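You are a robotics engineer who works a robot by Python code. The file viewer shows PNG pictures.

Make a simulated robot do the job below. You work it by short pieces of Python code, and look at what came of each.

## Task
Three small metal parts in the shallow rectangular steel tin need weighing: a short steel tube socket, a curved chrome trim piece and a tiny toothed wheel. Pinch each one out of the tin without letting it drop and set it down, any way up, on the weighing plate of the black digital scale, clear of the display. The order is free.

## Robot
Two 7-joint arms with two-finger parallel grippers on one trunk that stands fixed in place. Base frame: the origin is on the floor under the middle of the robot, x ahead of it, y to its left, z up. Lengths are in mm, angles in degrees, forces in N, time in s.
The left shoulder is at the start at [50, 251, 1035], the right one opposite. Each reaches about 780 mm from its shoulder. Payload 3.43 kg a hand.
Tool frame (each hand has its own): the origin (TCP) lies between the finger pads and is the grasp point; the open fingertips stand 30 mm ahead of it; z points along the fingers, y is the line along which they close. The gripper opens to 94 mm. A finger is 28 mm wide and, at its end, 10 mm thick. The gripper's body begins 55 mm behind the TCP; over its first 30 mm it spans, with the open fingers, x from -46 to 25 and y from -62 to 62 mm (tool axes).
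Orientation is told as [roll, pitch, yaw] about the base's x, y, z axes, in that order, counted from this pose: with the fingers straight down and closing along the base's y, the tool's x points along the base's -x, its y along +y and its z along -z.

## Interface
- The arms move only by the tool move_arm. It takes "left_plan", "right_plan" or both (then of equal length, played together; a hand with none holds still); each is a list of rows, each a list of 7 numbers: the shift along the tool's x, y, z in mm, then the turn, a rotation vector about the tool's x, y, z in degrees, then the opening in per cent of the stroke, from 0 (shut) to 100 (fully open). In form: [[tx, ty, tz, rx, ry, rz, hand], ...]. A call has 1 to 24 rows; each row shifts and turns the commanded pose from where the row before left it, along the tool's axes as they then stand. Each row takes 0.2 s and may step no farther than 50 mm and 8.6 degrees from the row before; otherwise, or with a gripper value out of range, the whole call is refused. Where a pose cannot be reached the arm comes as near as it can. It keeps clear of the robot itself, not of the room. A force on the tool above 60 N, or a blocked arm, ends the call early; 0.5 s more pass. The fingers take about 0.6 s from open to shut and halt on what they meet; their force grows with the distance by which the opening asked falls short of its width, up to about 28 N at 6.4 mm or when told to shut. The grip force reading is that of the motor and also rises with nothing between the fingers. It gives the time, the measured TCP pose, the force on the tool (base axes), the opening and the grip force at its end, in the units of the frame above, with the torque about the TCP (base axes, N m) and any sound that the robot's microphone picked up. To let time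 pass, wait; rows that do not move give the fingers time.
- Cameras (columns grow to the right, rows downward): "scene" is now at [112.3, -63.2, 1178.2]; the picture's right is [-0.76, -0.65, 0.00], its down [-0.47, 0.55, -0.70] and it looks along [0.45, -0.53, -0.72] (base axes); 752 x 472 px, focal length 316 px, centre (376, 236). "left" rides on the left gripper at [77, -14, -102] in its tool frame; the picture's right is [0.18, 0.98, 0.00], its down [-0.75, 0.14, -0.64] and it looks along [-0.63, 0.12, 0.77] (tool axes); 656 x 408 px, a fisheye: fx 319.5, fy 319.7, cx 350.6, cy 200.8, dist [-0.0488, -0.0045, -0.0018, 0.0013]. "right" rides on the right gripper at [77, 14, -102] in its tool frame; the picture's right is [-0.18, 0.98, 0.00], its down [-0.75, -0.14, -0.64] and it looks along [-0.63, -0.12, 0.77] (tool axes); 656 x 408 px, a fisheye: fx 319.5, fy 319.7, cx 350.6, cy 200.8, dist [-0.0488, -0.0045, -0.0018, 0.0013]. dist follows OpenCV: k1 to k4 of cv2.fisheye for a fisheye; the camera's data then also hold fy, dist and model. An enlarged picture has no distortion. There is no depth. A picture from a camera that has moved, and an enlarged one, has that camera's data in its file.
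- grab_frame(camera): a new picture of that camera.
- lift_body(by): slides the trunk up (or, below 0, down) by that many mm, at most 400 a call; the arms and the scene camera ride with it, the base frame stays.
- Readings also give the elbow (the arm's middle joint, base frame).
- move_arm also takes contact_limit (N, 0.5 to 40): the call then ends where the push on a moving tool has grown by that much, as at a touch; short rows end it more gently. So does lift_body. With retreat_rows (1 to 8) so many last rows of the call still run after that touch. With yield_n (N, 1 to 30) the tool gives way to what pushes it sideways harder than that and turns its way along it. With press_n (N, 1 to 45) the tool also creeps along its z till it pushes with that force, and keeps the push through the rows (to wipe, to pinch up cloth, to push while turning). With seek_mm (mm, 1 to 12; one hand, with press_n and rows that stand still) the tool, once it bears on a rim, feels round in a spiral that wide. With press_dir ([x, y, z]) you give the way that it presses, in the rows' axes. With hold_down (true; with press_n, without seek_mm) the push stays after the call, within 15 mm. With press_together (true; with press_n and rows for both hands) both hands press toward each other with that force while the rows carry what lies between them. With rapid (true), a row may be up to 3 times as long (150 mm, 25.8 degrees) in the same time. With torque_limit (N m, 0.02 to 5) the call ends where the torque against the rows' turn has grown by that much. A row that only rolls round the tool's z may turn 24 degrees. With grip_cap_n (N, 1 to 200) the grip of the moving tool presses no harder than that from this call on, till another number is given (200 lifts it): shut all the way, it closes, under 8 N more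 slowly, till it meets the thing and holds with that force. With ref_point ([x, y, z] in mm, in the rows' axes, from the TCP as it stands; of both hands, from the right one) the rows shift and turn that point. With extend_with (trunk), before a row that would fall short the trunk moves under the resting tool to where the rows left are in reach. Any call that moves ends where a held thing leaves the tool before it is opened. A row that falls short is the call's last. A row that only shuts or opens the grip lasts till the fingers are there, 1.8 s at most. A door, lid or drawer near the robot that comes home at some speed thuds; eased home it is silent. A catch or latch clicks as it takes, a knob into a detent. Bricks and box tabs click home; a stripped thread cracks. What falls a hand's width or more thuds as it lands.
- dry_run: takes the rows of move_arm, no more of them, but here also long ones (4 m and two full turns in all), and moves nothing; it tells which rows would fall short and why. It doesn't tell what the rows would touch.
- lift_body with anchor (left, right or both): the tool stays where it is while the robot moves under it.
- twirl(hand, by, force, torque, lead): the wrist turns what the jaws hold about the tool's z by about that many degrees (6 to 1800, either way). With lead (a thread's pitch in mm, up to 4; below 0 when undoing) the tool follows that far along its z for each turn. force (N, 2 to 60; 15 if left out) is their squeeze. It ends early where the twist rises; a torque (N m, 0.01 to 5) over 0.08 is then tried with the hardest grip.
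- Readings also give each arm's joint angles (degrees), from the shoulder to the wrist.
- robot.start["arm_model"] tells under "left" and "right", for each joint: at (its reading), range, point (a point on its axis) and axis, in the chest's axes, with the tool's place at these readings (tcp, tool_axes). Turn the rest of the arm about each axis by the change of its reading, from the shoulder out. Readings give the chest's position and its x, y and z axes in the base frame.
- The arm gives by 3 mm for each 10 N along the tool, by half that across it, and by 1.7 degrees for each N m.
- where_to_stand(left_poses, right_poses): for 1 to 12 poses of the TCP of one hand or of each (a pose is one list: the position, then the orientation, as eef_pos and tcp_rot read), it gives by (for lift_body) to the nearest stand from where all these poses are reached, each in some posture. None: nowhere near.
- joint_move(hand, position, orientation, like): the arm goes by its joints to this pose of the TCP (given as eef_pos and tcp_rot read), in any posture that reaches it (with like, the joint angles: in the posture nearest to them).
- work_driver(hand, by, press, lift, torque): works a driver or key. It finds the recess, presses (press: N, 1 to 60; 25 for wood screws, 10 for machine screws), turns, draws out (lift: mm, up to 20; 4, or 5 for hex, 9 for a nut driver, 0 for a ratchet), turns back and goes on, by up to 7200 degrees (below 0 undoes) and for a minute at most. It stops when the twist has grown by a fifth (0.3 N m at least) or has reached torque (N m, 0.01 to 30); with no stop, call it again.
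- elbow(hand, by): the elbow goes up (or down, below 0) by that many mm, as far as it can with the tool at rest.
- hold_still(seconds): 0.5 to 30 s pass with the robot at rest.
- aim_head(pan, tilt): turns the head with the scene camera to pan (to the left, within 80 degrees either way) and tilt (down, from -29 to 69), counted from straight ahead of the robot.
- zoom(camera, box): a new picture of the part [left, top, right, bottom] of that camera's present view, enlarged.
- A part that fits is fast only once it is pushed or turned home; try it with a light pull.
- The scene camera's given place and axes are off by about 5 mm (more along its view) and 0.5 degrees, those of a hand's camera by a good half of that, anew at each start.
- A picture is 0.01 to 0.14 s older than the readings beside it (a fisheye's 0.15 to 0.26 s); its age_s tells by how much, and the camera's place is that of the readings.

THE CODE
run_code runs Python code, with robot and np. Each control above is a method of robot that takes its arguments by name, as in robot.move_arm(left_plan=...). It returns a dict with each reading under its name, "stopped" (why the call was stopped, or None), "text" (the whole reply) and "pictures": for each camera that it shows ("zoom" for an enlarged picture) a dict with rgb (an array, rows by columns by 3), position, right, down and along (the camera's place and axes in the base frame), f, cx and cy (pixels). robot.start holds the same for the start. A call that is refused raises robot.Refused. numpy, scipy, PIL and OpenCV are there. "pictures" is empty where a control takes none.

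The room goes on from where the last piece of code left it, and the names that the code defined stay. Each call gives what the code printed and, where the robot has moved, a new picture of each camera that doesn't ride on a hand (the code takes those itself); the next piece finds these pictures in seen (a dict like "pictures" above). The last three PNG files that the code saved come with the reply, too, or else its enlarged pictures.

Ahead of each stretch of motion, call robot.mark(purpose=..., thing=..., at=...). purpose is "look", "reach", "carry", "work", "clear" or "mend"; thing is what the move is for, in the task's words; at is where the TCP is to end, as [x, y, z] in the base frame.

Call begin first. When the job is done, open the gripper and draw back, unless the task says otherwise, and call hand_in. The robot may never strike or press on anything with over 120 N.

Request:
begin()

```text
The code runs in /workdir/runs/start0.
time_s: 0.0
left_eef_pos: [403.3, -13.3, 1050.0]
left_tcp_rot: [0.0, 0.0, 0.0]
left_contact_force: [0.8, 0.7, 0.1]
left_torque: [0.02, 0.01, 0.0]
left_width: 94.0
left_grasp_force: 0.0
left_joint angles: [108.9, 2.8, -74.3, 75.8, -74.7, 109.9, -101.6]
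left_elbow: [330.5, 247.0, 1135.9]
right_eef_pos: [335.4, -345.1, 1030.3]
right_tcp_rot: [0.0, 0.0, 0.0]
right_contact_force: [0.2, -0.2, -0.1]
right_torque: [-0.01, 0.04, -0.01]
right_width: 94.1
right_grasp_force: 0.1
right_joint angles: [-5.9, 124.6, 24.9, 114.1, -51.8, 90.0, -146.4]
right_elbow: [87.5, -492.9, 1206.9]
trunk travel left (down, up): [-250.0, 181.0]
chest position: [0.6, 0.4, 1035.0]
chest axes: [[1.0, 0.0, 0.0], [0.0, 1.0, 0.0], [0.0, 0.0, 1.0]]
head pan, tilt: [-49.6, 45.9]
at 0 s; pictures: scene
```

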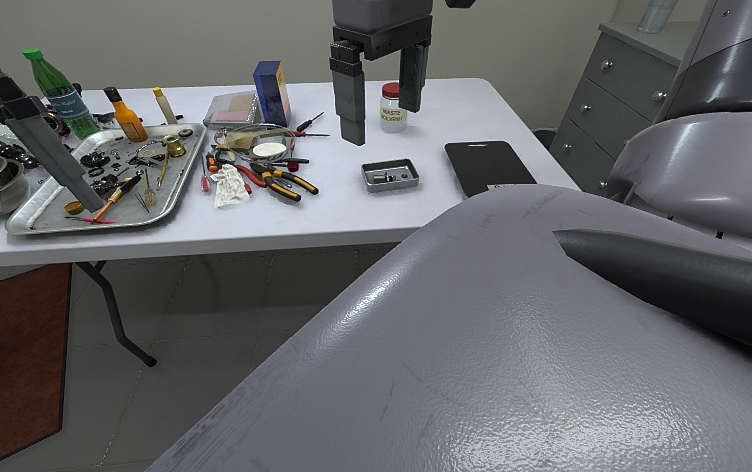

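```python
from PIL import Image
import cv2
def save(p,n): Image.fromarray(p['rgb']).save(n)
print(robot.start.keys())
print(robot.start['arm_model'])
r=robot.zoom(camera='scene',box=[345,140,435,210]); z1=r['pictures']['zoom']; save(z1,'z1.png')
print({k:v for k,v in z1.items() if k!='rgb'}, z1['rgb'].shape)
r=robot.zoom(camera='scene',box=[430,120,560,210]); z2=r['pictures']['zoom']; save(z2,'z2.png')
r=robot.grab_frame(camera='right'); h=r['pictures']['right']; save(h,'h.png')
print({k:v for k,v in h.items() if k!='rgb'})
```

```text
dict_keys(['stopped', 'text', 'time_s', 'left_eef_pos', 'left_tcp_rot', 'left_contact_force', 'left_torque', 'left_width', 'left_grasp_force', 'left_joint angles', 'left_elbow', 'right_eef_pos', 'right_tcp_rot', 'right_contact_force', 'right_torque', 'right_width', 'right_grasp_force', 'right_joint angles', 'right_elbow', 'trunk travel left (down, up)', 'chest position', 'chest axes', 'head pan, tilt', 'pictures', 'arm_model'])
{'left': {'at': [108.92, 2.75, -74.35, 75.82, -74.72, 109.95, -101.59], 'range': [[-66.0, 170.0], [-23.0, 147.0], [-147.0, 147.0], [2.0, 144.0], [-164.0, 164.0], [-115.0, 115.0], [-172.0, 172.0]], 'point': [[50.0, 186.7, 0.0], [50.0, 251.1, 0.0], [134.4, 255.4, 28.9], [330.3, 246.2, 101.8], [366.3, 167.0, 138.2], [403.3, -13.4, 205.0], [403.3, -13.4, 150.0]], 'axis': [[0.0, -1.0, 0.0], [-0.3242, 0.0, 0.946], [-0.9449, -0.048, -0.3238], [0.3244, -0.2695, -0.9067], [-0.189, 0.9208, -0.3412], [0.9796, 0.2011, 0.0], [0.0, 0.0001, 1.0]], 'slides': [False, False, False, False, False, False, False], 'tcp': [403.3, -13.4, 15.0], 'tool_axes': [[-1.0, -0.0001, 0.0], [-0.0001, 1.0, -0.0001], [0.0, -0.0001, -1.0]]}, 'right': {'at': [-5.93, 124.6, 24.93, 114.06, -51.8, 89.96, -146.37], 'range': [[-66.0, 170.0], [-23.0, 147.0],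 [-147.0, 147.0], [2.0, 144.0], [-164.0, 164.0], [-115.0, 115.0], [-172.0, 172.0]], 'point': [[50.0, -186.7, 0.0], [50.0, -251.1, 0.0], [55.2, -324.6, 50.4], [86.2, -491.3, 173.1], [171.7, -453.3, 185.4], [334.7, -344.8, 185.3], [334.7, -344.8, 130.3]], 'axis': [[0.0, -1.0, 0.0], [-0.9946, 0.0, 0.1034], [0.0587, -0.8232, 0.5648], [-0.3421, 0.5149, 0.786], [0.8324, 0.5541, -0.0006], [-0.5541, 0.8324, 0.0002], [-0.0001, 0.0002, -1.0]], 'slides': [False, False, False, False, False, False, False], 'tcp': [334.7, -344.8, -4.7], 'tool_axes': [[-1.0, -0.0003, 0.0001], [-0.0003, 1.0, 0.0002], [-0.0001, 0.0002, -1.0]]}}
{'position': array([ 112.3,  -63.2, 1178.2]), 'right': array([-0.7611, -0.6487,  0.    ]), 'down': array([-0.466 ,  0.5468, -0.6956]), 'along': array([ 0.4512, -0.5294, -0.7184]), 'f': 2134.4, 'cx': 281.6, 'cy': 647.3, 'age_s': 0.033} (472, 752, 3)
{'position': array([ 257.5, -328.8, 1131.1]), 'right': array([1.838e-01, 9.830e-01, 7.000e-04]), 'down': array([ 0.7546, -0.1416,  0.6407]), 'along': array([ 0.6299, -0.1172, -0.7678]), 'f': 319.5, 'cx': 350.6, 'cy': 200.8, 'fy': 319.7, 'dist': array([-0.0488, -0.0045, -0.0018,  0.0013]), 'model': 'fisheye', 'age_s': 0.171}
at 0 s; pictures: z1.png, z2.png, h.png
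```

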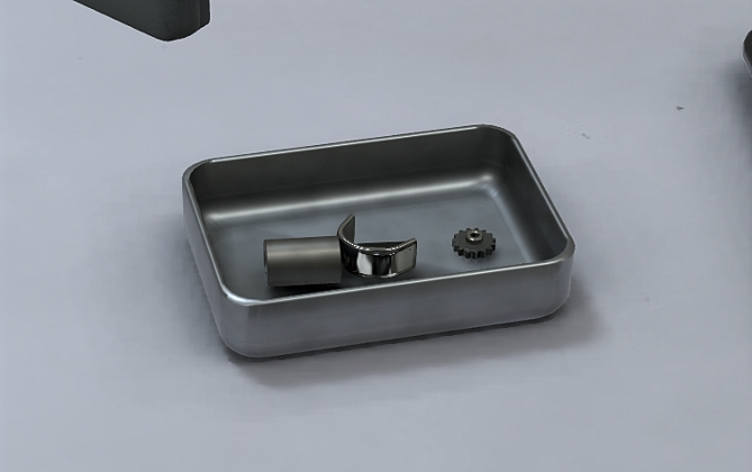

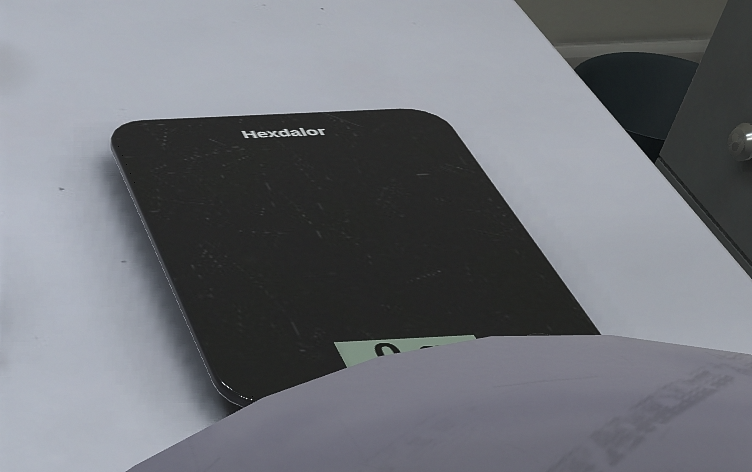

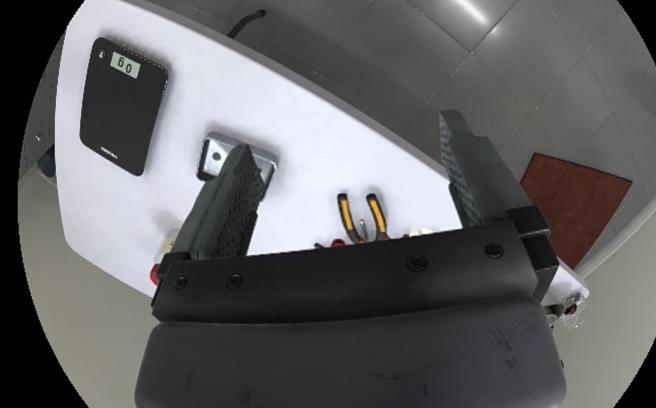

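```python
def ray(p,u,v):
    if p.get('model')=='fisheye':
        K=np.array([[p['f'],0,p['cx']],[0,p['fy'],p['cy']],[0,0,1]])
        x,y=cv2.fisheye.undistortPoints(np.array([[[u,v]]],float),K,np.array(p['dist'],float)).ravel()
    else:
        x=(u-p['cx'])/p['f']; y=(v-p['cy'])/p.get('fy',p['f'])
    d=np.array(p['along'])+x*np.array(p['right'])+y*np.array(p['down'])
    return np.array(p['position'],float), d/np.linalg.norm(d)
def onz(p,u,v,z):
    o,d=ray(p,u,v); return o+d*(z-o[2])/d[2]
def tri(*obs):
    A=np.zeros((3,3));b=np.zeros(3);R=[]
    for p,u,v in obs:
        o,d=ray(p,u,v);M=np.eye(3)-np.outer(d,d);A+=M;b+=M@o;R.append((M,o))
    X=np.linalg.solve(A,b)
    return X.round(1),[round(np.linalg.norm(M@(X-o)),1) for M,o in R]
def proj(p,X):
    q=np.array(X,float)-p['position']
    c=np.array([q@p['right'],q@p['down'],q@p['along']])
    if p.get('model')=='fisheye':
        r=np.hypot(c[0],c[1]);th=np.arctan2(r,c[2]);k=p['dist']
        td=th*(1+k[0]*th**2+k[1]*th**4+k[2]*th**6+k[3]*th**8)
        return np.array([p['cx']+p['f']*td*c[0]/r,p['cy']+p['fy']*td*c[1]/r])
    return np.array([p['cx']+p['f']*c[0]/c[2],p['cy']+p.get('fy',p['f'])*c[1]/c[2]])
def zoom(cam,box,n):
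    p=robot.zoom(camera=cam,box=box)['pictures']['zoom'];save(p,n);return p
def info(p): print({k:v for k,v in p.items() if k!='rgb'},p['rgb'].shape)
h1=zoom('right',[60,25,200,185],'h1.png');info(h1)
h2=zoom('right',[185,115,295,205],'h2.png');info(h2)
hl=robot.grab_frame(camera='left')['pictures']['left'];save(hl,'hl.png');info(hl)
```

```text
{'position': array([ 257.5, -328.8, 1131.1]), 'right': array([1.838e-01, 9.830e-01, 7.000e-04]), 'down': array([ 0.7546, -0.1416,  0.6407]), 'along': array([ 0.6299, -0.1172, -0.7678]), 'f': 313.8, 'cx': 672.8, 'cy': 672.8, 'age_s': 0.171} (656, 656, 3)
{'position': array([ 257.5, -328.8, 1131.1]), 'right': array([1.838e-01, 9.830e-01, 7.000e-04]), 'down': array([ 0.7546, -0.1416,  0.6407]), 'along': array([ 0.6299, -0.1172, -0.7678]), 'f': 1547.2, 'cx': 928.2, 'cy': 556.6, 'age_s': 0.171} (656, 656, 3)
{'position': array([ 326. ,  -27.7, 1152. ]), 'right': array([-1.835e-01,  9.830e-01,  4.000e-04]), 'down': array([0.7536, 0.1404, 0.6422]), 'along': array([ 0.6312,  0.1182, -0.7666]), 'f': 319.5, 'cx': 350.6, 'cy': 200.8, 'fy': 319.7, 'dist': array([-0.0488, -0.0045, -0.0018,  0.0013]), 'model': 'fisheye', 'age_s': 0.241} (408, 656, 3)
at 0 s; pictures: h1.png, h2.png, hl.png
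```

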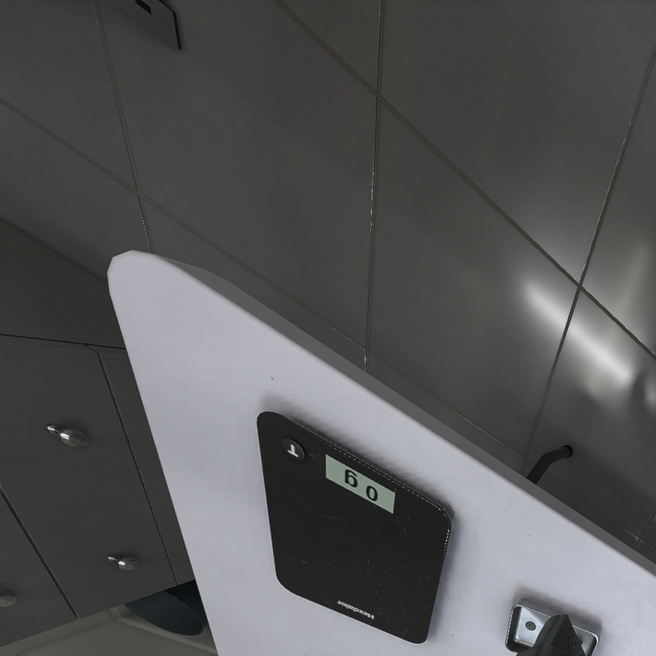

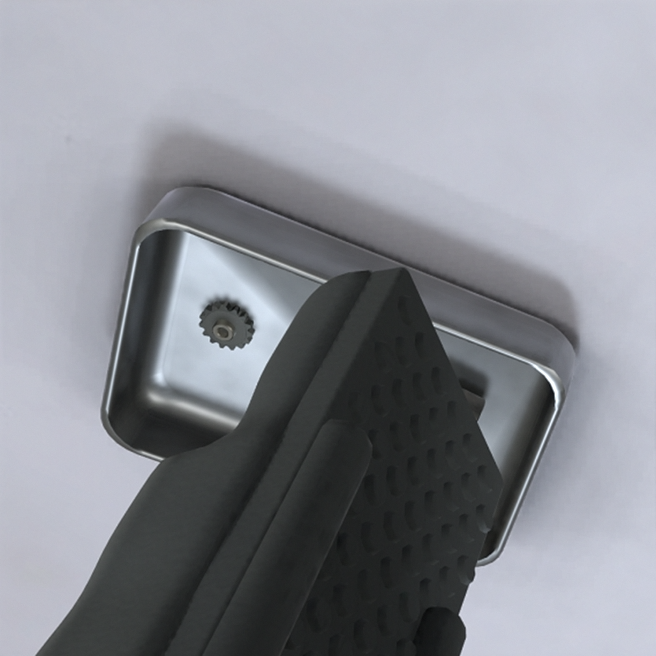

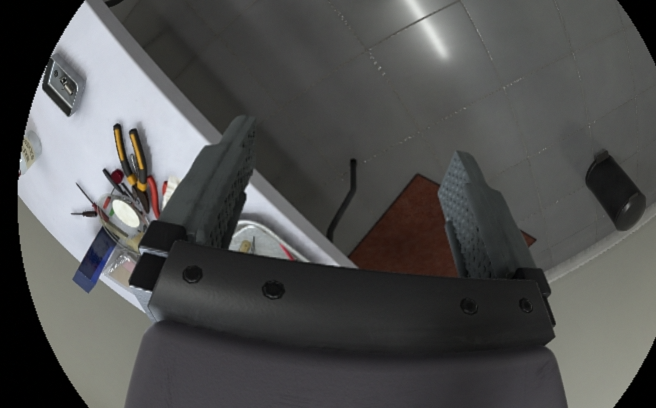

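```python
print('gear hub',tri((z1,474,235),(h2,224,332)))
print('disp corner',tri((z2,333,342),(h1,393,514)),tri((z2,475,335),(h1,326,478)))
print('speck',tri((z1,680,108),(h2,68,140)))
print('H',tri((z2,243,134),(h1,374,618)),tri((z2,325,131),(h1,337,602)))
l1=zoom('left',[35,50,95,120],'l1.png');info(l1)
z3=zoom('scene',[368,160,418,192],'z3.png');info(z3)
```

```text
gear hub (array([ 449.8, -563.7,  757.5]), [np.float64(3.0), np.float64(3.0)])
disp corner (array([ 286.3, -632.7,  769.7]), [np.float64(1.2), np.float64(1.2)]) (array([ 244.9, -674.1,  769.6]), [np.float64(0.5), np.float64(0.5)])
speck (array([ 344.2, -493.7,  882.3]), [np.float64(1.0), np.float64(1.0)])
H (array([ 387.9, -739.7,  778.4]), [np.float64(1.3), np.float64(1.3)]) (array([ 359.7, -765.4,  779.4]), [np.float64(1.4), np.float64(1.4)])
{'position': array([ 326. ,  -27.7, 1152. ]), 'right': array([-1.835e-01,  9.830e-01,  4.000e-04]), 'down': array([0.7536, 0.1404, 0.6422]), 'along': array([ 0.6312,  0.1182, -0.7666]), 'f': 367.6, 'cx': 788.2, 'cy': 788.2, 'age_s': 0.241} (656, 656, 3)
{'position': array([ 112.3,  -63.2, 1178.2]), 'right': array([-0.7611, -0.6487,  0.    ]), 'down': array([-0.466 ,  0.5468, -0.6956]), 'along': array([ 0.4512, -0.5294, -0.7184]), 'f': 4669.0, 'cx': 125.2, 'cy': 1121.0, 'age_s': 0.033} (472, 752, 3)
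at 0 s; pictures: l1.png, z3.png
```

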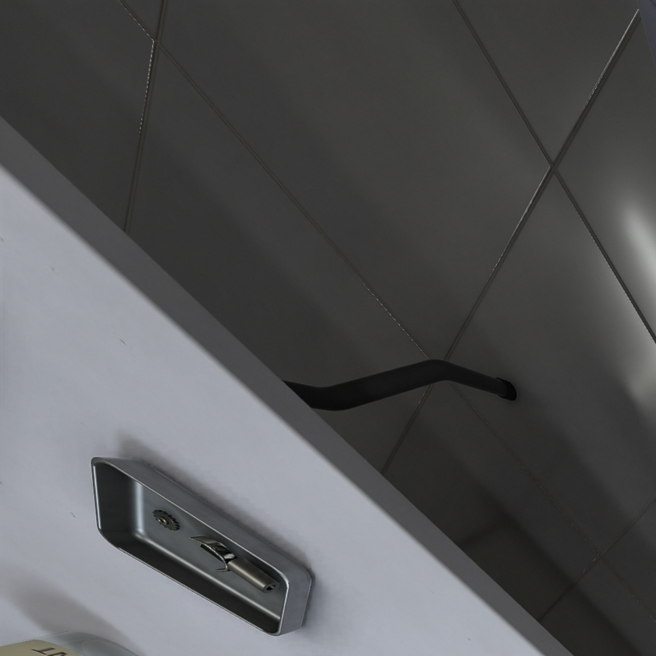

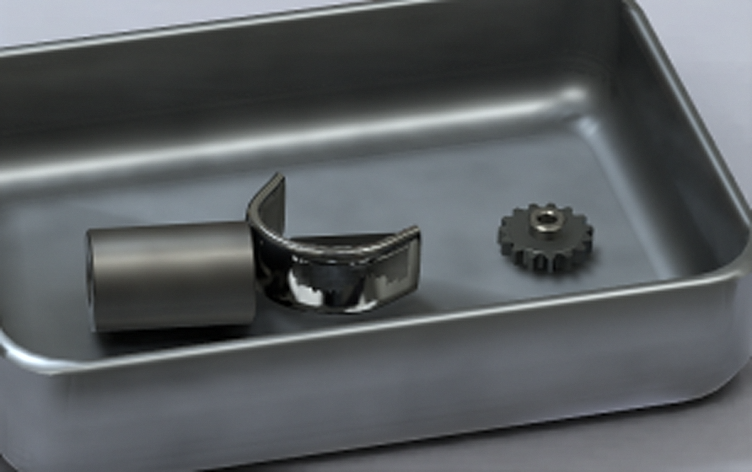

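```python
print(tri((z3,547,215),(h2,224,332),(l1,164,522)))
print(tri((z3,547,215),(l1,164,522)),tri((h2,224,332),(l1,164,522)))
for z in (770,775):
  print('rim',z,[onz(z1,*q,z).round(1) for q in [(178,165),(505,120),(582,260),(226,309)]])
  print('rim h',z,[onz(h2,*q,z).round(1) for q in [(140,210),(95,440),(570,372),(490,575)]])
print('socket top axis',onz(z3,88,280,757),onz(z3,252,272,757))
print('socket width',onz(z3,170,226,757),onz(z3,173,328,757))
print('trim top',[onz(z3,*q,762).round(1) for q in [(280,176),(252,215),(285,248),(350,258),(418,230)]])
print('gear',onz(z3,497,235,755),onz(z3,594,235,755))
print('scale',[onz(z2,*q,770).round(1) for q in [(104,122),(440,107),(228,410)]])
print('scale',[onz(h1,*q,770).round(1) for q in [(255,402),(458,508),(425,650),(277,587),(293,449)]])
```

```text
(array([ 455. , -569.7,  749.8]), [np.float64(3.5), np.float64(3.8), np.float64(1.8)])
(array([ 455.5, -566.4,  752.7]), [np.float64(2.0), np.float64(2.0)]) (array([ 456.3, -575.1,  742.6]), [np.float64(1.6), np.float64(1.6)])
rim 770 [array([ 543.9, -515.2,  770. ]), array([ 475.8, -610.2,  770. ]), array([ 407.8, -559.5,  770. ]), array([ 478. , -465.4,  770. ])]
rim h 770 [array([ 402.9, -561. ,  770. ]), array([ 467.2, -610. ,  770. ]), array([ 470.2, -469. ,  770. ]), array([ 536.2, -517.5,  770. ])]
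rim 775 [array([ 538.7, -509.7,  775. ]), array([ 471.3, -603.5,  775. ]), array([ 404.2, -553.4,  775. ]), array([ 473.6, -460.4,  775. ])]
rim h 775 [array([ 400.9, -557.8,  775. ]), array([ 464.3, -606.1,  775. ]), array([ 467.2, -467.1,  775. ]), array([ 532.3, -514.9,  775. ])]
socket top axis [ 496.64007116 -505.43342185  757.        ] [ 478.95858902 -523.20471824  757.        ]
socket width [ 496.18197256 -524.26940399  757.        ] [ 478.97683746 -504.50718526  757.        ]
trim top [array([ 487.2, -539.9,  762. ]), array([ 483.9, -529.1,  762. ]), array([ 474.7, -525.7,  762. ]), array([ 465.6, -530.1,  762. ]), array([ 462.2, -542.5,  762. ])]
gear [ 458.00508952 -557.42704101  755.        ] [ 446.59365442 -567.15322409  755.        ]
scale [array([ 450.5, -719.4,  770. ]), array([ 334.3, -836.9,  770. ]), array([ 297.8, -564.9,  770. ])]
scale [array([ 184.8, -685. ,  770. ]), array([ 292.7, -562.7,  770. ]), array([ 448. , -720.1,  770. ]), array([ 330.9, -833.2,  770. ]), array([ 219. , -684.1,  770. ])]
at 0 s; pictures: none, as the robot has not moved
```

```python
from scipy.spatial.transform import Rotation as Rot, Slerp
R0=np.diag([-1.,1,-1])
def Rof(rpy): return Rot.from_euler('xyz',rpy,degrees=True).as_matrix()@R0
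cur={'p':np.array(robot.start['right_eef_pos'],float),'R':Rof(robot.start['right_tcp_rot']),'w':100.}
def rows_for(poses):
    p,R=cur['p'].copy(),cur['R'].copy();rows=[]
    for q,S,w in poses:
        rows.append([*map(float,R.T@(q-p)),*map(float,Rot.from_matrix(R.T@S).as_rotvec(degrees=True)),float(w)]);p,R=q,S
    return rows
def ease(n):
    t=np.arange(1,n+1)/n
    return 0.5*t+0.5*(3*t**2-2*t**3)
def line(q,rpy,w,n):
    q=np.array(q,float);S=Rof(rpy);sl=Slerp([0,1],Rot.from_matrix([cur['R'],S]))
    return [(cur['p']+(q-cur['p'])*s,sl(min(s,1)).as_matrix(),cur['w']+(w-cur['w'])*min(s,1)) for s in ease(n)]
def show(r):
    print({k:r[k] for k in r if k.startswith('right_') or k in('stopped','time_s','chest position')})
    for l in r['text'].split('\n'):
        if not l.startswith(('left_','right_','time_s','chest','trunk','head')): print('  >',l)
def play(poses,**kw):
    global last
    r=robot.move_arm(right_plan=rows_for(poses),**kw);last=r
    if r['stopped']:
        cur['p']=np.array(r['right_eef_pos'],float);cur['R']=poses[-1][1];cur['w']=poses[-1][2]
    else: cur['p'],cur['R'],cur['w']=poses[-1]
    show(r);return r
P=line([491,-513,850],[0,0,45],42,10)
print(robot.dry_run(right_plan=rows_for(P))['text'])
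robot.mark(purpose='reach',thing='steel tube socket',at=[491,-513,850])
r=play(P)
a=robot.grab_frame(camera='right')['pictures']['right'];save(a,'a.png');info(a)
```

```text
right hand would fall short: row 5, 6, 7, 8, 9, 10 (row 5: joint 7 at its end (1 is at the shoulder); short by 20.0 mm and 3.0 degrees; another posture of the arm reaches the last pose; with extend_with the robot looks for a place from which the rows are in reach)
{'stopped': None, 'time_s': 1.8, 'right_eef_pos': [402.8, -418.5, 952.2], 'right_tcp_rot': [0.2, 0.0, 19.6], 'right_contact_force': [0.8, 0.2, 0.2], 'right_torque': [-0.02, -0.03, 0.0], 'right_width': 67.0, 'right_grasp_force': 0.1, 'right_joint angles': [-53.3, 107.7, 65.9, 100.5, -77.4, 99.1, -172.6], 'right_elbow': [140.7, -528.6, 1094.2], 'chest position': [0.7, 0.5, 1035.0]}
  > right hand out of reach, approached as far as the arm can: row 5 (row 5: joint 7 at its end (1 is at the shoulder); short by 19.0 mm and 3.0 degrees)
  > right joints allow a turn about the tool's z of: [340.0, 0.0]
{'position': array([ 326.1, -431. , 1052.2]), 'right': array([-1.536e-01,  9.881e-01,  6.000e-04]), 'down': array([0.7586, 0.1176, 0.6408]), 'along': array([ 0.6331,  0.099 , -0.7677]), 'f': 319.5, 'cx': 350.6, 'cy': 200.8, 'fy': 319.7, 'dist': array([-0.0488, -0.0045, -0.0018,  0.0013]), 'model': 'fisheye', 'age_s': 0.166} (408, 656, 3)
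at 2 s; pictures: scene, a.png
```

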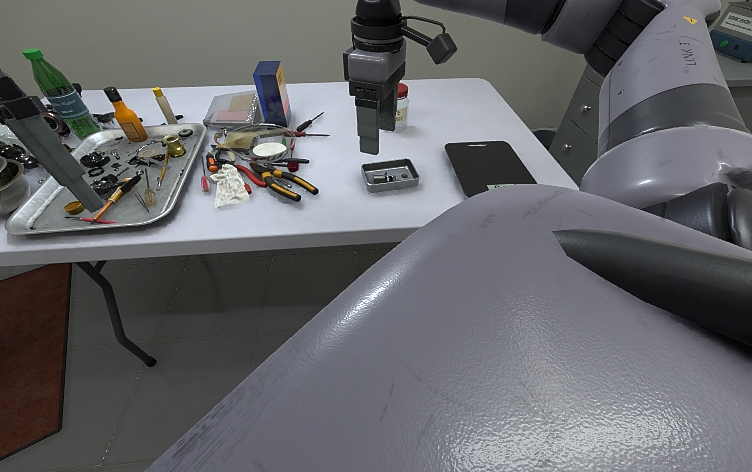

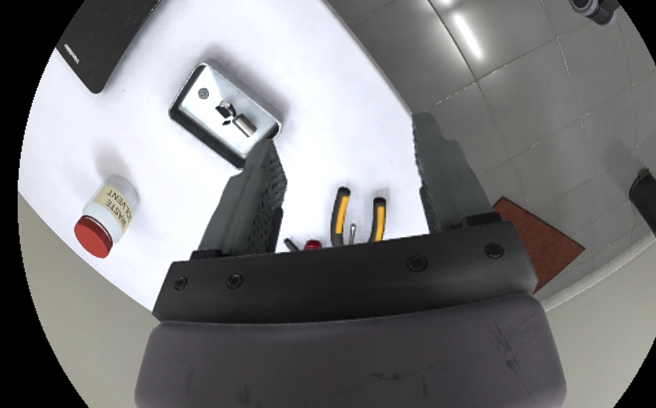

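```python
def sync(r):
    cur['p']=np.array(r['right_eef_pos'],float);cur['R']=Rof(r['right_tcp_rot']);cur['w']=r['right_width']/0.94
sync(r)
a1=zoom('right',[165,55,290,172],'a1.png');info(a1)
a2=zoom('right',[192,80,262,142],'a2.png');info(a2)
for yaw in(-135,):
    P=line([491,-513,850],[0,0,yaw],42,24)
    print(robot.dry_run(right_plan=rows_for(P))['text'])
```

```text
{'position': array([ 326.1, -431. , 1052.2]), 'right': array([-1.536e-01,  9.881e-01,  6.000e-04]), 'down': array([0.7586, 0.1176, 0.6408]), 'along': array([ 0.6331,  0.099 , -0.7677]), 'f': 1178.4, 'cx': 883.3, 'cy': 728.5, 'age_s': 0.166} (656, 656, 3)
{'position': array([ 326.1, -431. , 1052.2]), 'right': array([-1.536e-01,  9.881e-01,  6.000e-04]), 'down': array([0.7586, 0.1176, 0.6408]), 'along': array([ 0.6331,  0.099 , -0.7677]), 'f': 2191.5, 'cx': 1290.3, 'cy': 1029.4, 'age_s': 0.166} (656, 656, 3)
every row is in reach
at 2 s; pictures: scene, a1.png, a2.png
```

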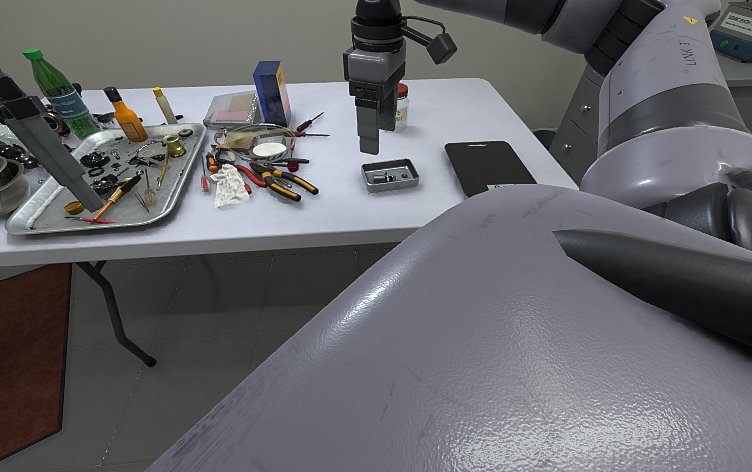

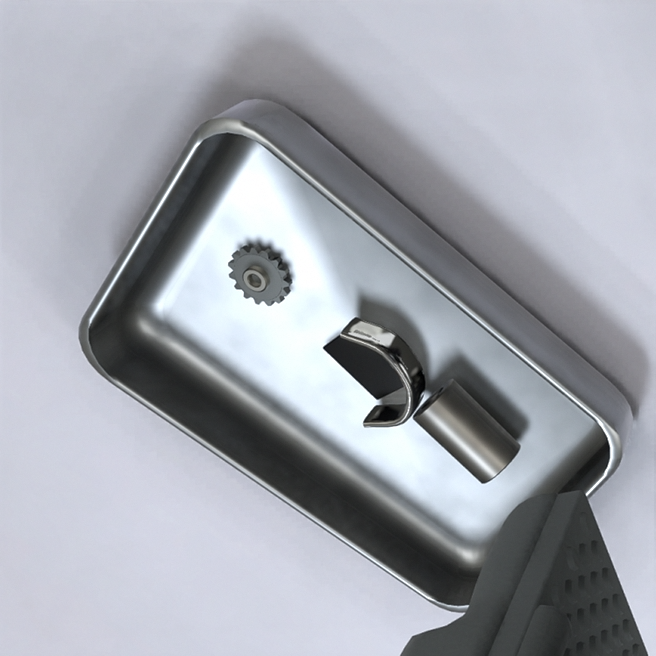

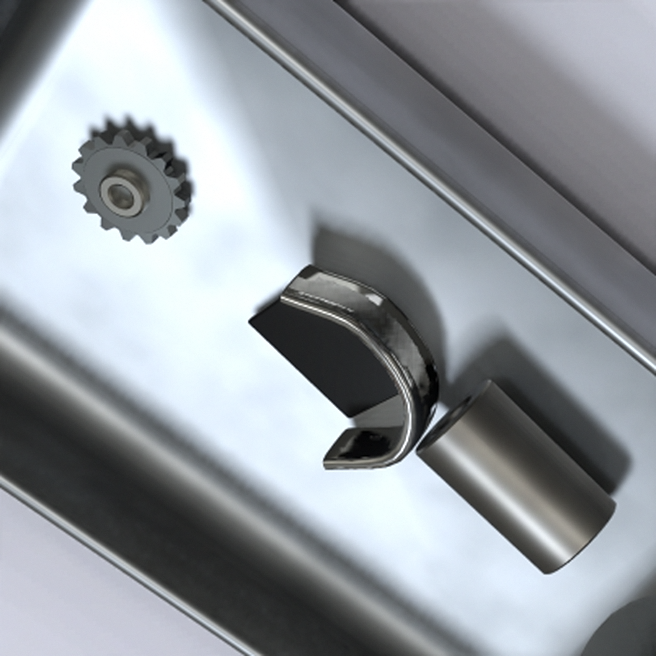

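```python
print('hub',tri((a2,119,194),(h2,224,332)),tri((a2,119,194),(z3,547,215)),tri((a2,119,194),(l1,164,522)))
print('trim end1',tri((a2,326,467),(z3,280,176)),'end2',tri((a2,281,298),(z3,418,230)))
for z in (765,770):
  print('rim',z,[onz(a1,*q,z).round(1) for q in [(212,104),(70,350),(632,432),(462,625)]])
for z in (750,755):
  c=[onz(a2,*q,z) for q in [(492,380),(417,451),(549,574),(616,503)]]
  print(z,np.round(c,1),'centre',np.mean(c,0).round(1),'dia',np.linalg.norm(c[0]-c[1]),'len',np.linalg.norm(c[1]-c[2]),np.degrees(np.arctan2(*(c[2]-c[1])[1::-1])),np.degrees(np.arctan2(*(c[3]-c[0])[1::-1])))
print('trim',[onz(a2,*q,758).round(1) for q in [(281,298),(350,322),(398,368),(411,420),(388,463),(326,467)]])
print('tab',[onz(a2,*q,750).round(1) for q in [(248,320),(349,416),(400,395),(280,298)]])
```

```text
hub (array([ 461.2, -581.9,  730.2]), [np.float64(0.4), np.float64(0.4)]) (array([ 454.6, -570.2,  752.7]), [np.float64(2.6), np.float64(2.6)]) (array([ 457.1, -576.1,  742.7]), [np.float64(0.7), np.float64(0.7)])
trim end1 (array([ 489.2, -546.3,  756.5]), [np.float64(2.6), np.float64(2.6)]) end2 (array([ 464.2, -549.1,  756.6]), [np.float64(2.5), np.float64(2.5)])
rim 765 [array([ 408.7, -567.4,  765. ]), array([ 472.2, -614. ,  765. ]), array([ 472.9, -474.7,  765. ]), array([ 542.6, -523.2,  765. ])]
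rim 770 [array([ 407.3, -565.1,  770. ]), array([ 469.7, -610.9,  770. ]), array([ 470.4, -473.9,  770. ]), array([ 538.9, -521.6,  770. ])]
750 [[ 472.6 -524.3  750. ]
 [ 485.4 -536.1  750. ]
 [ 503.  -518.1  750. ]
 [ 489.4 -507.5  750. ]] centre [ 487.6 -521.5  750. ] dia 17.41685214444254 len 25.117981490534458 45.698617159631866 45.03164039238975
755 [[ 470.2 -522.8  755. ]
 [ 482.8 -534.3  755. ]
 [ 500.1 -516.6  755. ]
 [ 486.7 -506.2  755. ]] centre [ 484.9 -520.   755. ] dia 17.128684504726365 len 24.702396091948515 45.69861715963168 45.031640392389775
trim [array([ 461.1, -549.5,  758. ]), array([ 463.2, -540.5,  758. ]), array([ 468.9, -534.7,  758. ]), array([ 476.5, -533.7,  758. ]), array([ 483.8, -537.6,  758. ]), array([ 485.8, -546.5,  758. ])]
tab [array([ 468.8, -557.7,  750. ]), array([ 481.4, -545.3,  750. ]), array([ 476.9, -537.6,  750. ]), array([ 464.8, -552.8,  750. ])]
at 2 s; pictures: none, as the robot has not moved
```

```python
def go(P,**kw):
    t=robot.dry_run(right_plan=rows_for(P))['text']
    if 'every row is in reach' not in t: raise RuntimeError(t)
    return play(P,**kw)
robot.mark(purpose='reach',thing='steel tube socket',at=[491,-518,830])
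r=go(line([491,-518,830],[0,0,-134.6],38,23))
b=robot.grab_frame(camera='right')['pictures']['right'];save(b,'b.png');info(b)
c=proj(b,[480,-535,750]);print(c)
b1=zoom('right',[int(c[0]-110),max(0,int(c[1]-100)),int(c[0]+110),int(c[1]+120)],'b1.png');info(b1)
```

```text
{'stopped': None, 'time_s': 6.7, 'right_eef_pos': [489.6, -517.9, 829.5], 'right_tcp_rot': [-0.2, 0.0, -134.7], 'right_contact_force': [0.7, 0.1, -0.4], 'right_torque': [0.02, 0.0, 0.0], 'right_width': 36.8, 'right_grasp_force': 0.0, 'right_joint angles': [-60.1, 126.4, 31.5, 65.1, -58.2, 69.2, -48.9], 'right_elbow': [220.1, -485.5, 1114.5], 'chest position': [0.6, 0.4, 1035.2]}
  > right joints allow a turn about the tool's z of: [240.0, -120.0]
{'position': array([ 554.4, -472.9,  930.9]), 'right': array([ 0.5689, -0.8224, -0.0014]), 'down': array([-0.6305, -0.4373,  0.6413]), 'along': array([-0.528 , -0.3639, -0.7674]), 'f': 319.5, 'cx': 350.6, 'cy': 200.8, 'fy': 319.7, 'dist': array([-0.0488, -0.0045, -0.0018,  0.0013]), 'model': 'fisheye', 'age_s': 0.182} (408, 656, 3)
[364.68108574 135.11866127]
{'position': array([ 554.4, -472.9,  930.9]), 'right': array([ 0.5689, -0.8224, -0.0014]), 'down': array([-0.6305, -0.4373,  0.6413]), 'along': array([-0.528 , -0.3639, -0.7674]), 'f': 801.9, 'cx': 283.2, 'cy': 505.0, 'age_s': 0.182} (656, 656, 3)
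at 7 s; pictures: scene, b.png, b1.png
```

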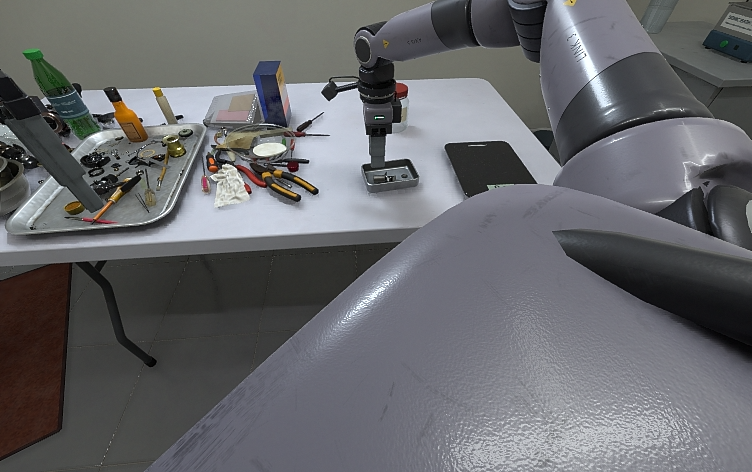

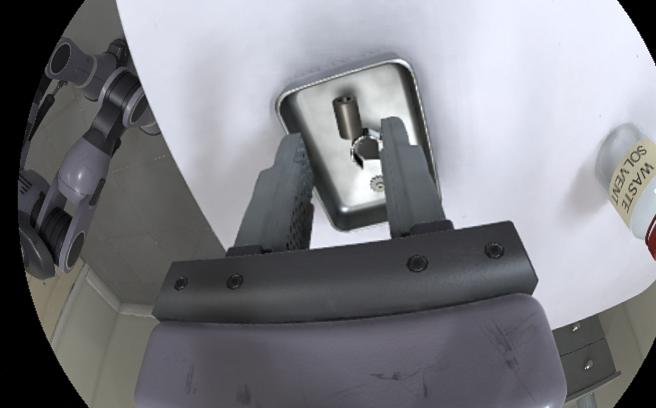

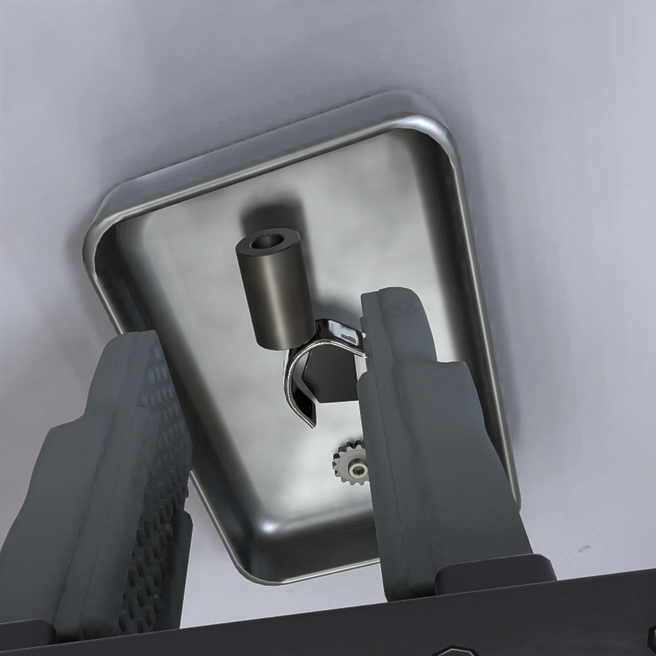

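```python
b2=zoom('right',[300,85,410,195],'b2.png');info(b2)
s1=zoom('scene',[345,125,435,200],'s1.png')
print('hub',tri((a2,119,194),(b1,359,469)))
print('trim end2',tri((a2,281,298),(b1,313,428)))
for z in (745,750,755):
  c=[onz(b1,*q,z) for q in [(236,250),(301,236),(315,331),(257,343)]]
  print(z,np.round(c,1),'centre',np.mean(c,0).round(1),'dia',np.linalg.norm(c[0]-c[1]),'len',np.linalg.norm(c[1]-c[2]))
```

```text
{'position': array([ 554.4, -472.9,  930.9]), 'right': array([ 0.5689, -0.8224, -0.0014]), 'down': array([-0.6305, -0.4373,  0.6413]), 'along': array([-0.528 , -0.3639, -0.7674]), 'f': 1777.6, 'cx': 300.9, 'cy': 688.4, 'age_s': 0.182} (656, 656, 3)
hub (array([ 452.8, -570.6,  750.1]), [np.float64(1.7), np.float64(1.7)])
trim end2 (array([ 461. , -548. ,  757.8]), [np.float64(1.4), np.float64(1.4)])
745 [[ 485.3 -506.7  745. ]
 [ 496.9 -517.4  745. ]
 [ 478.8 -534.7  745. ]
 [ 467.5 -524.4  745. ]] centre [ 482.1 -520.8  745. ] dia 15.837080873920526 len 25.034268297681344
750 [[ 487.2 -505.8  750. ]
 [ 498.5 -516.3  750. ]
 [ 480.8 -533.1  750. ]
 [ 469.8 -523.1  750. ]] centre [ 484.1 -519.5  750. ] dia 15.41112388430462 len 24.3609420927947
755 [[ 489.  -504.9  755. ]
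 [ 500.  -515.1  755. ]
 [ 482.9 -531.4  755. ]
 [ 472.2 -521.7  755. ]] centre [ 486.  -518.2  755. ] dia 14.985166894688595 len 23.687615887908215
at 7 s; pictures: b2.png, s1.png
```

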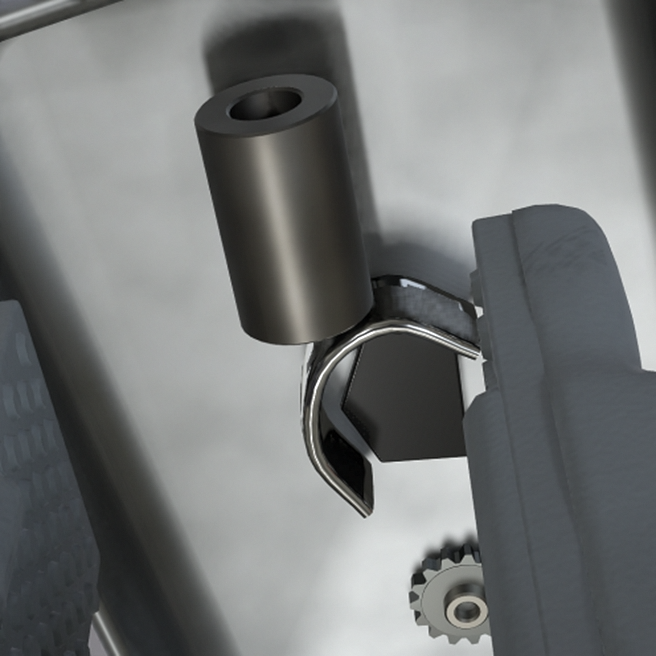

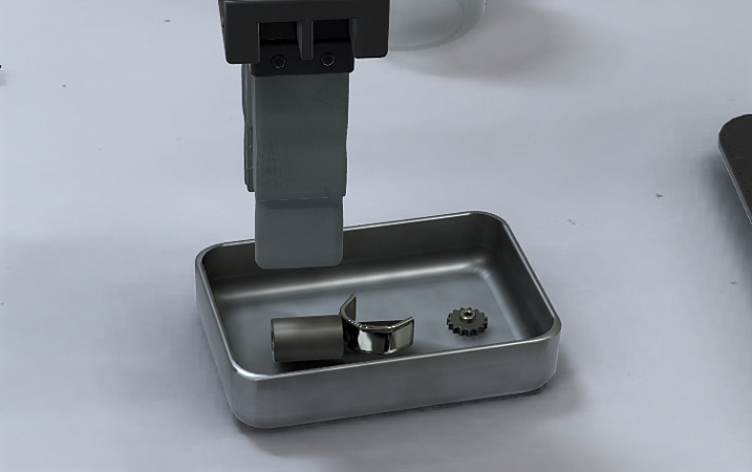

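```python
from scipy.optimize import least_squares
def tag(p,r): p['Rt']=Rof(r['right_tcp_rot']);p['pt']=np.array(r['right_eef_pos'],float);p['cam']='right';p['w']=r['right_width']
for p in(h,h1,h2): tag(p,robot.start)
for p in(a,a1,a2): tag(p,{'right_tcp_rot':[0.2,0,19.6],'right_eef_pos':[402.8,-418.5,952.2],'right_width':67.0})
for p in(b,b1,b2): tag(p,last)
for p in(z1,z2,z3,s1): p['cam']='scene'
l1['cam']='left'
def T(p,v): return p['pt']+p['Rt']@np.array(v,float)
for y in(-18.4,18.4): print(proj(b1,T(b1,[12,y,29])))
print(proj(h2,T(h2,[12,-47,29])),proj(a1,T(a1,[12,-33.5,29])))
for x in (-12,12): print(proj(s1,T(b1,[x,-28,30])))
def corr(p,th):
    q=dict(p);k={'right':0,'scene':6,'left':12}[p['cam']];t=th[k:k+3];w=th[k+3:k+6]
    if p['cam']=='right': t=p['Rt']@t;w=p['Rt']@w
    M=Rot.from_rotvec(w,degrees=True).as_matrix()
    q['position']=p['position']+t
    for n in('right','down','along'): q[n]=M@p[n]
    return q
pts={'hub':[(h2,224,332),(a2,119,194),(b2,467,612),(z3,547,215),(l1,164,522)],
 'e1':[(a2,326,467),(z3,280,176),(b2,480,355)],
 'e2':[(a2,281,298),(z3,418,230),(b2,368,515)],
 'tab':[(a2,280,298),(b2,381,460)][:0],
 'd1':[(z2,333,342),(h1,393,514)],'d2':[(z2,475,335),(h1,326,478)]}
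pts={k:v for k,v in pts.items() if v}
tips=[(b1,-1,156,331),(b1,1,361,294),(h2,-1,404,267),(a1,-1,583,490)]
def res(v,out=False):
    th=v[:18];f=v[18:21];R=[]
    R+=list(th/np.array([2,2,2,.2,.2,.2,3.5,3.5,3.5,.35,.35,.35,2,2,2,.2,.2,.2]))
    R+=list((f-np.array([11.5,0,29]))/np.array([1.5,1,1]))
    for k,ob in pts.items():
        ob=[(corr(p,th),u,w) for p,u,w in ob]
        A=np.zeros((3,3));bb=np.zeros(3);L=[]
        for p,u,w in ob:
            o,d=ray(p,u,w);M=np.eye(3)-np.outer(d,d);A+=M;bb+=M@o;L.append((M,o))
        X=np.linalg.solve(A,bb)
        for M,o in L: R+=list(M@(X-o)/0.5)
        if out: print(k,X.round(1),[round(float(np.linalg.norm(M@(X-o))),1) for M,o in L])
    for p,s,u,w in tips:
        o,d=ray(corr(p,th),u,w);X=T(p,[f[0],s*(p['w']/2+f[1]),f[2]]);e=(np.eye(3)-np.outer(d,d))@(X-o);R+=list(e/0.4)
        if out: print('tip',np.linalg.norm(e).round(2))
    return np.array(R)
sol=least_squares(res,np.r_[np.zeros(18),11.5,0,29]);th=sol.x[:18];print(sol.x.round(2));res(sol.x,True)
for z in (748,750,752,754):
  c=[onz(corr(b2,th),*q,z) for q in [(195,120),(337,90),(372,303),(242,330)]]
  d=[onz(corr(a2,th),*q,z) for q in [(492,380),(417,451),(549,574),(616,503)]]
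  print(z,np.mean(c,0).round(1),np.mean(d,0).round(1),onz(corr(z3,th),171,277,z).round(1),np.linalg.norm(c[0]-c[1]),np.linalg.norm(c[2]-c[1]),np.degrees(np.arctan2(*(c[0]+c[1]-c[2]-c[3])[1::-1])))
```

```text
[172.39772079 342.13984331]
[374.7760201 307.2851891]
[405.46452443 301.78937113] [603.10891226 506.88535979]
[354.29108375 273.73836841]
[282.56217233 277.21816481]
[ 1.260e+00  3.290e+00 -4.110e+00  2.800e-01 -2.700e-01  2.000e-02
 -7.700e-01 -1.940e+00 -2.600e-01  4.000e-02 -9.000e-02 -2.800e-01
 -9.000e-01 -1.370e+00  1.560e+00 -2.400e-01  3.000e-02 -1.200e-01
  1.267e+01  5.600e-01  3.041e+01]
hub [ 453.5 -571.2  753.2] [1.0, 0.6, 0.1, 0.6, 0.1]
e1 [ 486.9 -546.2  759.9] [0.3, 0.3, 0.3]
e2 [ 462.1 -549.1  759.4] [0.3, 0.3, 0.2]
d1 [ 286.8 -642.9  763. ] [0.1, 0.1]
d2 [ 244.4 -686.   762.1] [0.1, 0.1]
tip 0.71
tip 0.1
tip 1.5
tip 0.74
748 [ 483.5 -522.5  748. ] [ 491.1 -522.1  748. ] [ 493.2 -527.3  748. ] 15.71769948440131 25.637012509651072 44.67205075616219
750 [ 484.3 -521.9  750. ] [ 490.1 -521.4  750. ] [ 491.4 -525.1  750. ] 15.549598562418321 25.362824455347113 44.67205075616209
752 [ 485.1 -521.4  752. ] [ 489.  -520.8  752. ] [ 489.6 -523.   752. ] 15.381497640435374 25.088636401043118 44.67205075616204
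754 [ 485.9 -520.9  754. ] [ 487.9 -520.2  754. ] [ 487.8 -520.8  754. ] 15.213396718452227 24.81444834673916 44.67205075616194
at 7 s; pictures: none, as the robot has not moved
```

```python
robot.mark(purpose='reach',thing='steel tube socket',at=[490.4,-517,779])
r=go(line([491,-517,787],[0,0,-135.1],31,5))
r=go(line([491,-517,780],[0,0,-135.1],31,4),contact_limit=3)
def hz(box,n):
    p=zoom('right',box,n);tag(p,last);return p
c1=hz([265,60,425,220],'c1.png')
s2=zoom('scene',[345,135,435,200],'s2.png');s2['cam']='scene'
```

```text
{'stopped': None, 'time_s': 8.0, 'right_eef_pos': [490.3, -516.1, 786.7], 'right_tcp_rot': [0.0, 0.0, -135.0], 'right_contact_force': [-0.3, 0.1, 0.1], 'right_torque': [-0.02, 0.0, 0.05], 'right_width': 30.0, 'right_grasp_force': 0.1, 'right_joint angles': [-64.8, 128.6, 27.8, 64.3, -54.0, 62.3, -49.8], 'right_elbow': [232.3, -478.8, 1098.6], 'chest position': [0.7, 0.4, 1034.6]}
  > right joints allow a turn about the tool's z of: [240.0, -120.0]
{'stopped': None, 'time_s': 9.2, 'right_eef_pos': [489.5, -516.6, 779.7], 'right_tcp_rot': [0.0, 0.0, -135.0], 'right_contact_force': [0.1, 0.4, -0.3], 'right_torque': [0.02, 0.0, 0.01], 'right_width': 30.0, 'right_grasp_force': 0.0, 'right_joint angles': [-66.0, 128.8, 28.0, 63.7, -53.7, 61.6, -50.2], 'right_elbow': [234.5, -473.9, 1093.4], 'chest position': [0.6, 0.4, 1034.6]}
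  > right joints allow a turn about the tool's z of: [240.0, -120.0]
at 9 s; pictures: scene, c1.png, s2.png
```

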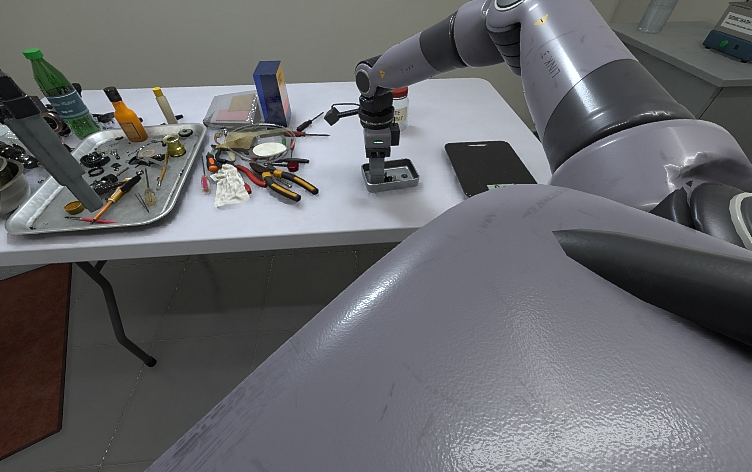

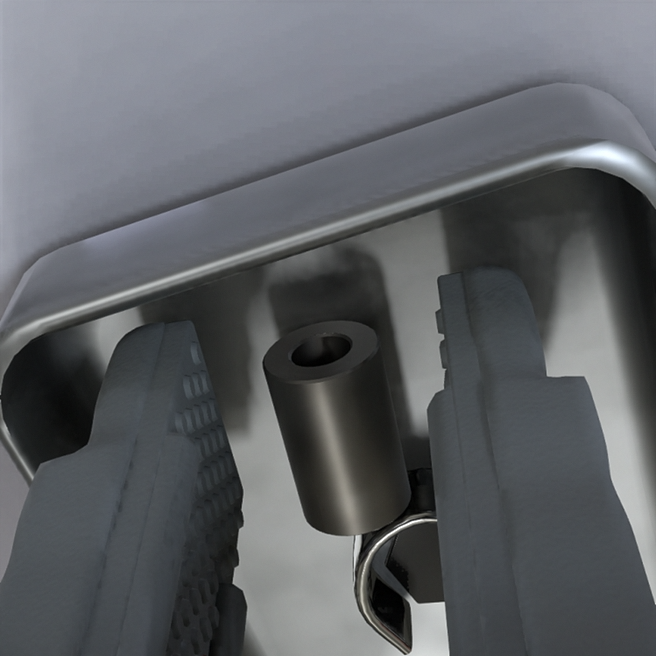

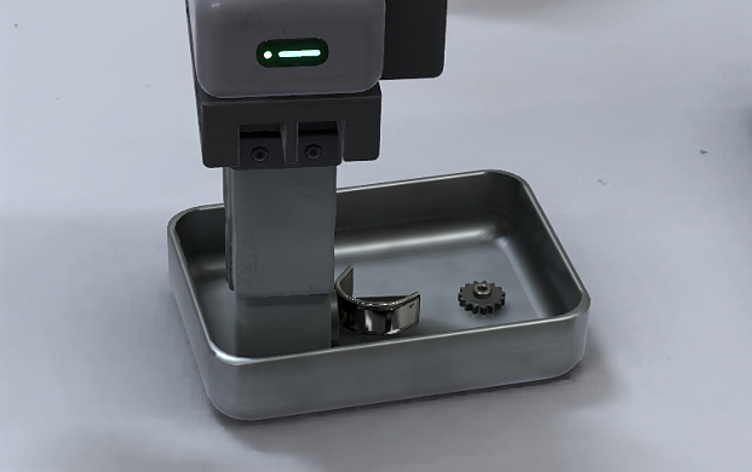

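```python
pts['sockend']=[(b2,266,105),(c1,320,351),(z3,90,281)]
pts['e2'].append((c1,408,651))
tips+=[(c1,-1,192,321),(c1,1,438,277)]
sol=least_squares(res,sol.x);th=sol.x[:18];print(sol.x.round(2));res(sol.x,True)
for z in(763,):
  print([onz(corr(z2,th),*q,z).round(1) for q in [(104,122),(440,107),(228,410),(333,342),(475,335)]])
  print([onz(corr(h1,th),*q,z).round(1) for q in [(255,402),(458,508),(425,650),(277,587),(293,449)]])
print('H',tri((corr(z2,th),243,134),(corr(h1,th),374,618)),tri((corr(z2,th),325,131),(corr(h1,th),337,602)))
for q in ([375,-690,795,0,0,-135],[340,-720,795,0,0,-180],[340,-760,795,0,0,-130]):
  print(robot.where_to_stand(right_poses=[q])['text'])
```

```text
[ 1.680e+00  2.910e+00 -4.780e+00  1.700e-01 -2.300e-01  1.000e-02
 -9.200e-01 -2.030e+00 -5.000e-01  5.000e-02 -5.000e-02 -2.800e-01
 -1.060e+00 -1.290e+00  1.400e+00 -2.200e-01  4.000e-02 -1.300e-01
  1.273e+01  8.500e-01  3.052e+01]
hub [ 453.2 -571.5  752.4] [1.1, 0.7, 0.0, 0.6, 0.1]
e1 [ 486.7 -546.5  759.1] [0.4, 0.3, 0.2]
e2 [ 462.  -549.4  758.4] [0.5, 0.2, 0.5, 0.5]
d1 [ 286.2 -642.7  762.7] [0.1, 0.1]
d2 [ 243.8 -685.7  762. ] [0.1, 0.1]
sockend [ 495.3 -511.5  754.3] [0.4, 0.1, 0.3]
tip 0.67
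tip 0.36
tip 1.46
tip 0.76
tip 0.45
tip 0.56
[array([ 451.7, -732.6,  763. ]), array([ 333.1, -850.9,  763. ]), array([ 297.5, -575.1,  763. ]), array([ 286.1, -642.2,  763. ]), array([ 243.4, -684.3,  763. ])]
[array([ 182. , -695.6,  763. ]), array([ 293.7, -569.1,  763. ]), array([ 455. , -733.2,  763. ]), array([ 333.4, -850.3,  763. ]), array([ 217.4, -694.8,  763. ])]
H (array([ 394.1, -763.7,  764.1]), [np.float64(0.3), np.float64(0.3)]) (array([ 364.9, -791.8,  764.3]), [np.float64(0.2), np.float64(0.2)])
by: 0.0
by: 0.0
by: None
at 9 s; pictures: scene
```

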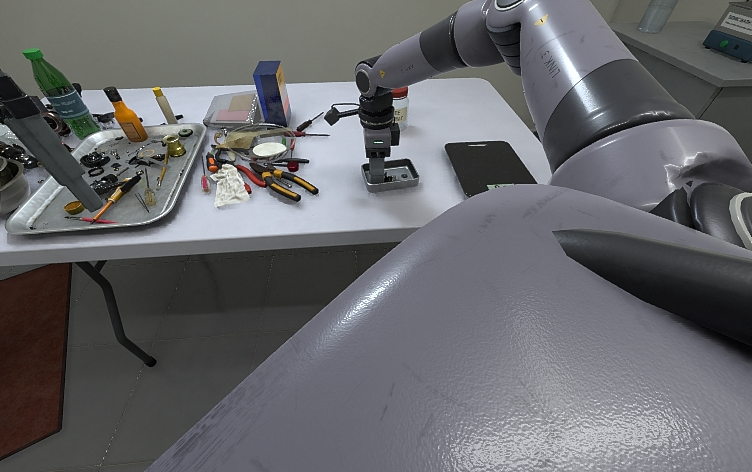

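```python
def grip(w,**kw): return play([(cur['p'].copy(),cur['R'].copy(),w)],**kw)
r=grip(0,grip_cap_n=15)
c2=hz([265,60,425,220],'c2.png')
def arc(q,rpy,w,ztop,n,rise=0.0):
    # up, across, down as one rounded path
    p0=cur['p'];q=np.array(q,float);S=Rof(rpy);sl=Slerp([0,1],Rot.from_matrix([cur['R'],S]))
    D=np.linalg.norm((q-p0)[:2]);r0=max(0,min(22,ztop-p0[2]));r1=max(0,min(22,ztop-q[2]));a0=min(50,D/2)
    t=np.linspace(0,np.pi/2,40)
    sz=[(0,p0[2])]+[(a0*(1-np.cos(x)),ztop-r0+r0*np.sin(x)) for x in t]+[(D-a0+a0*np.sin(x),ztop-r1+r1*np.cos(x)) for x in t]+[(D,q[2])]
    sz=np.array(sz);wt=np.diff(sz,axis=0)*[1,1.8];L=np.r_[0,np.cumsum(np.linalg.norm(wt,axis=1)+1e-9)]
    out=[]
    for e in ease(n):
        s=np.interp(e*L[-1],L,sz[:,0])/D;z=np.interp(e*L[-1],L,sz[:,1]);s=min(max(s,0),1)
        out.append((np.r_[(p0+(q-p0)*s)[:2],z],sl(s).as_matrix(),cur['w']+(w-cur['w'])*s))
    return out
A=np.array([296,-572.]);e1=np.array([.698,-.716]);e2=np.array([-.712,-.702])
ts=A+138*e1+46*e2;print(ts)
P=arc([*ts,806],[0,0,-135.1],0,835,14)
print(np.round([p for p,_,_ in P]))
print(robot.dry_run(right_plan=rows_for(P+[(np.r_[ts,790],P[-1][1],0)]))['text'])
```

```text
{'stopped': None, 'time_s': 10.3, 'right_eef_pos': [489.6, -516.7, 779.6], 'right_tcp_rot': [0.0, 0.0, -135.0], 'right_contact_force': [-0.3, -0.3, -0.4], 'right_mean force': [0.13, -0.06, -0.13], 'right_torque': [0.01, 0.0, -0.01], 'right_width': 13.8, 'right_grasp_force': 10.4, 'right_joint angles': [-66.0, 128.8, 28.0, 63.7, -53.7, 61.6, -50.2], 'right_elbow': [234.5, -473.9, 1093.4], 'chest position': [0.6, 0.4, 1034.6]}
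  > right joints allow a turn about the tool's z of: [240.0, -120.0]
[ 359.572 -703.1  ]
[[ 491. -517.  788.]
 [ 491. -517.  799.]
 [ 491. -517.  811.]
 [ 486. -523.  825.]
 [ 473. -542.  833.]
 [ 456. -566.  835.]
 [ 439. -591.  835.]
 [ 421. -616.  835.]
 [ 404. -640.  835.]
 [ 388. -663.  835.]
 [ 374. -683.  832.]
 [ 363. -698.  824.]
 [ 360. -703.  814.]
 [ 360. -703.  806.]]
every row is in reach
at 10 s; pictures: scene, c2.png
```

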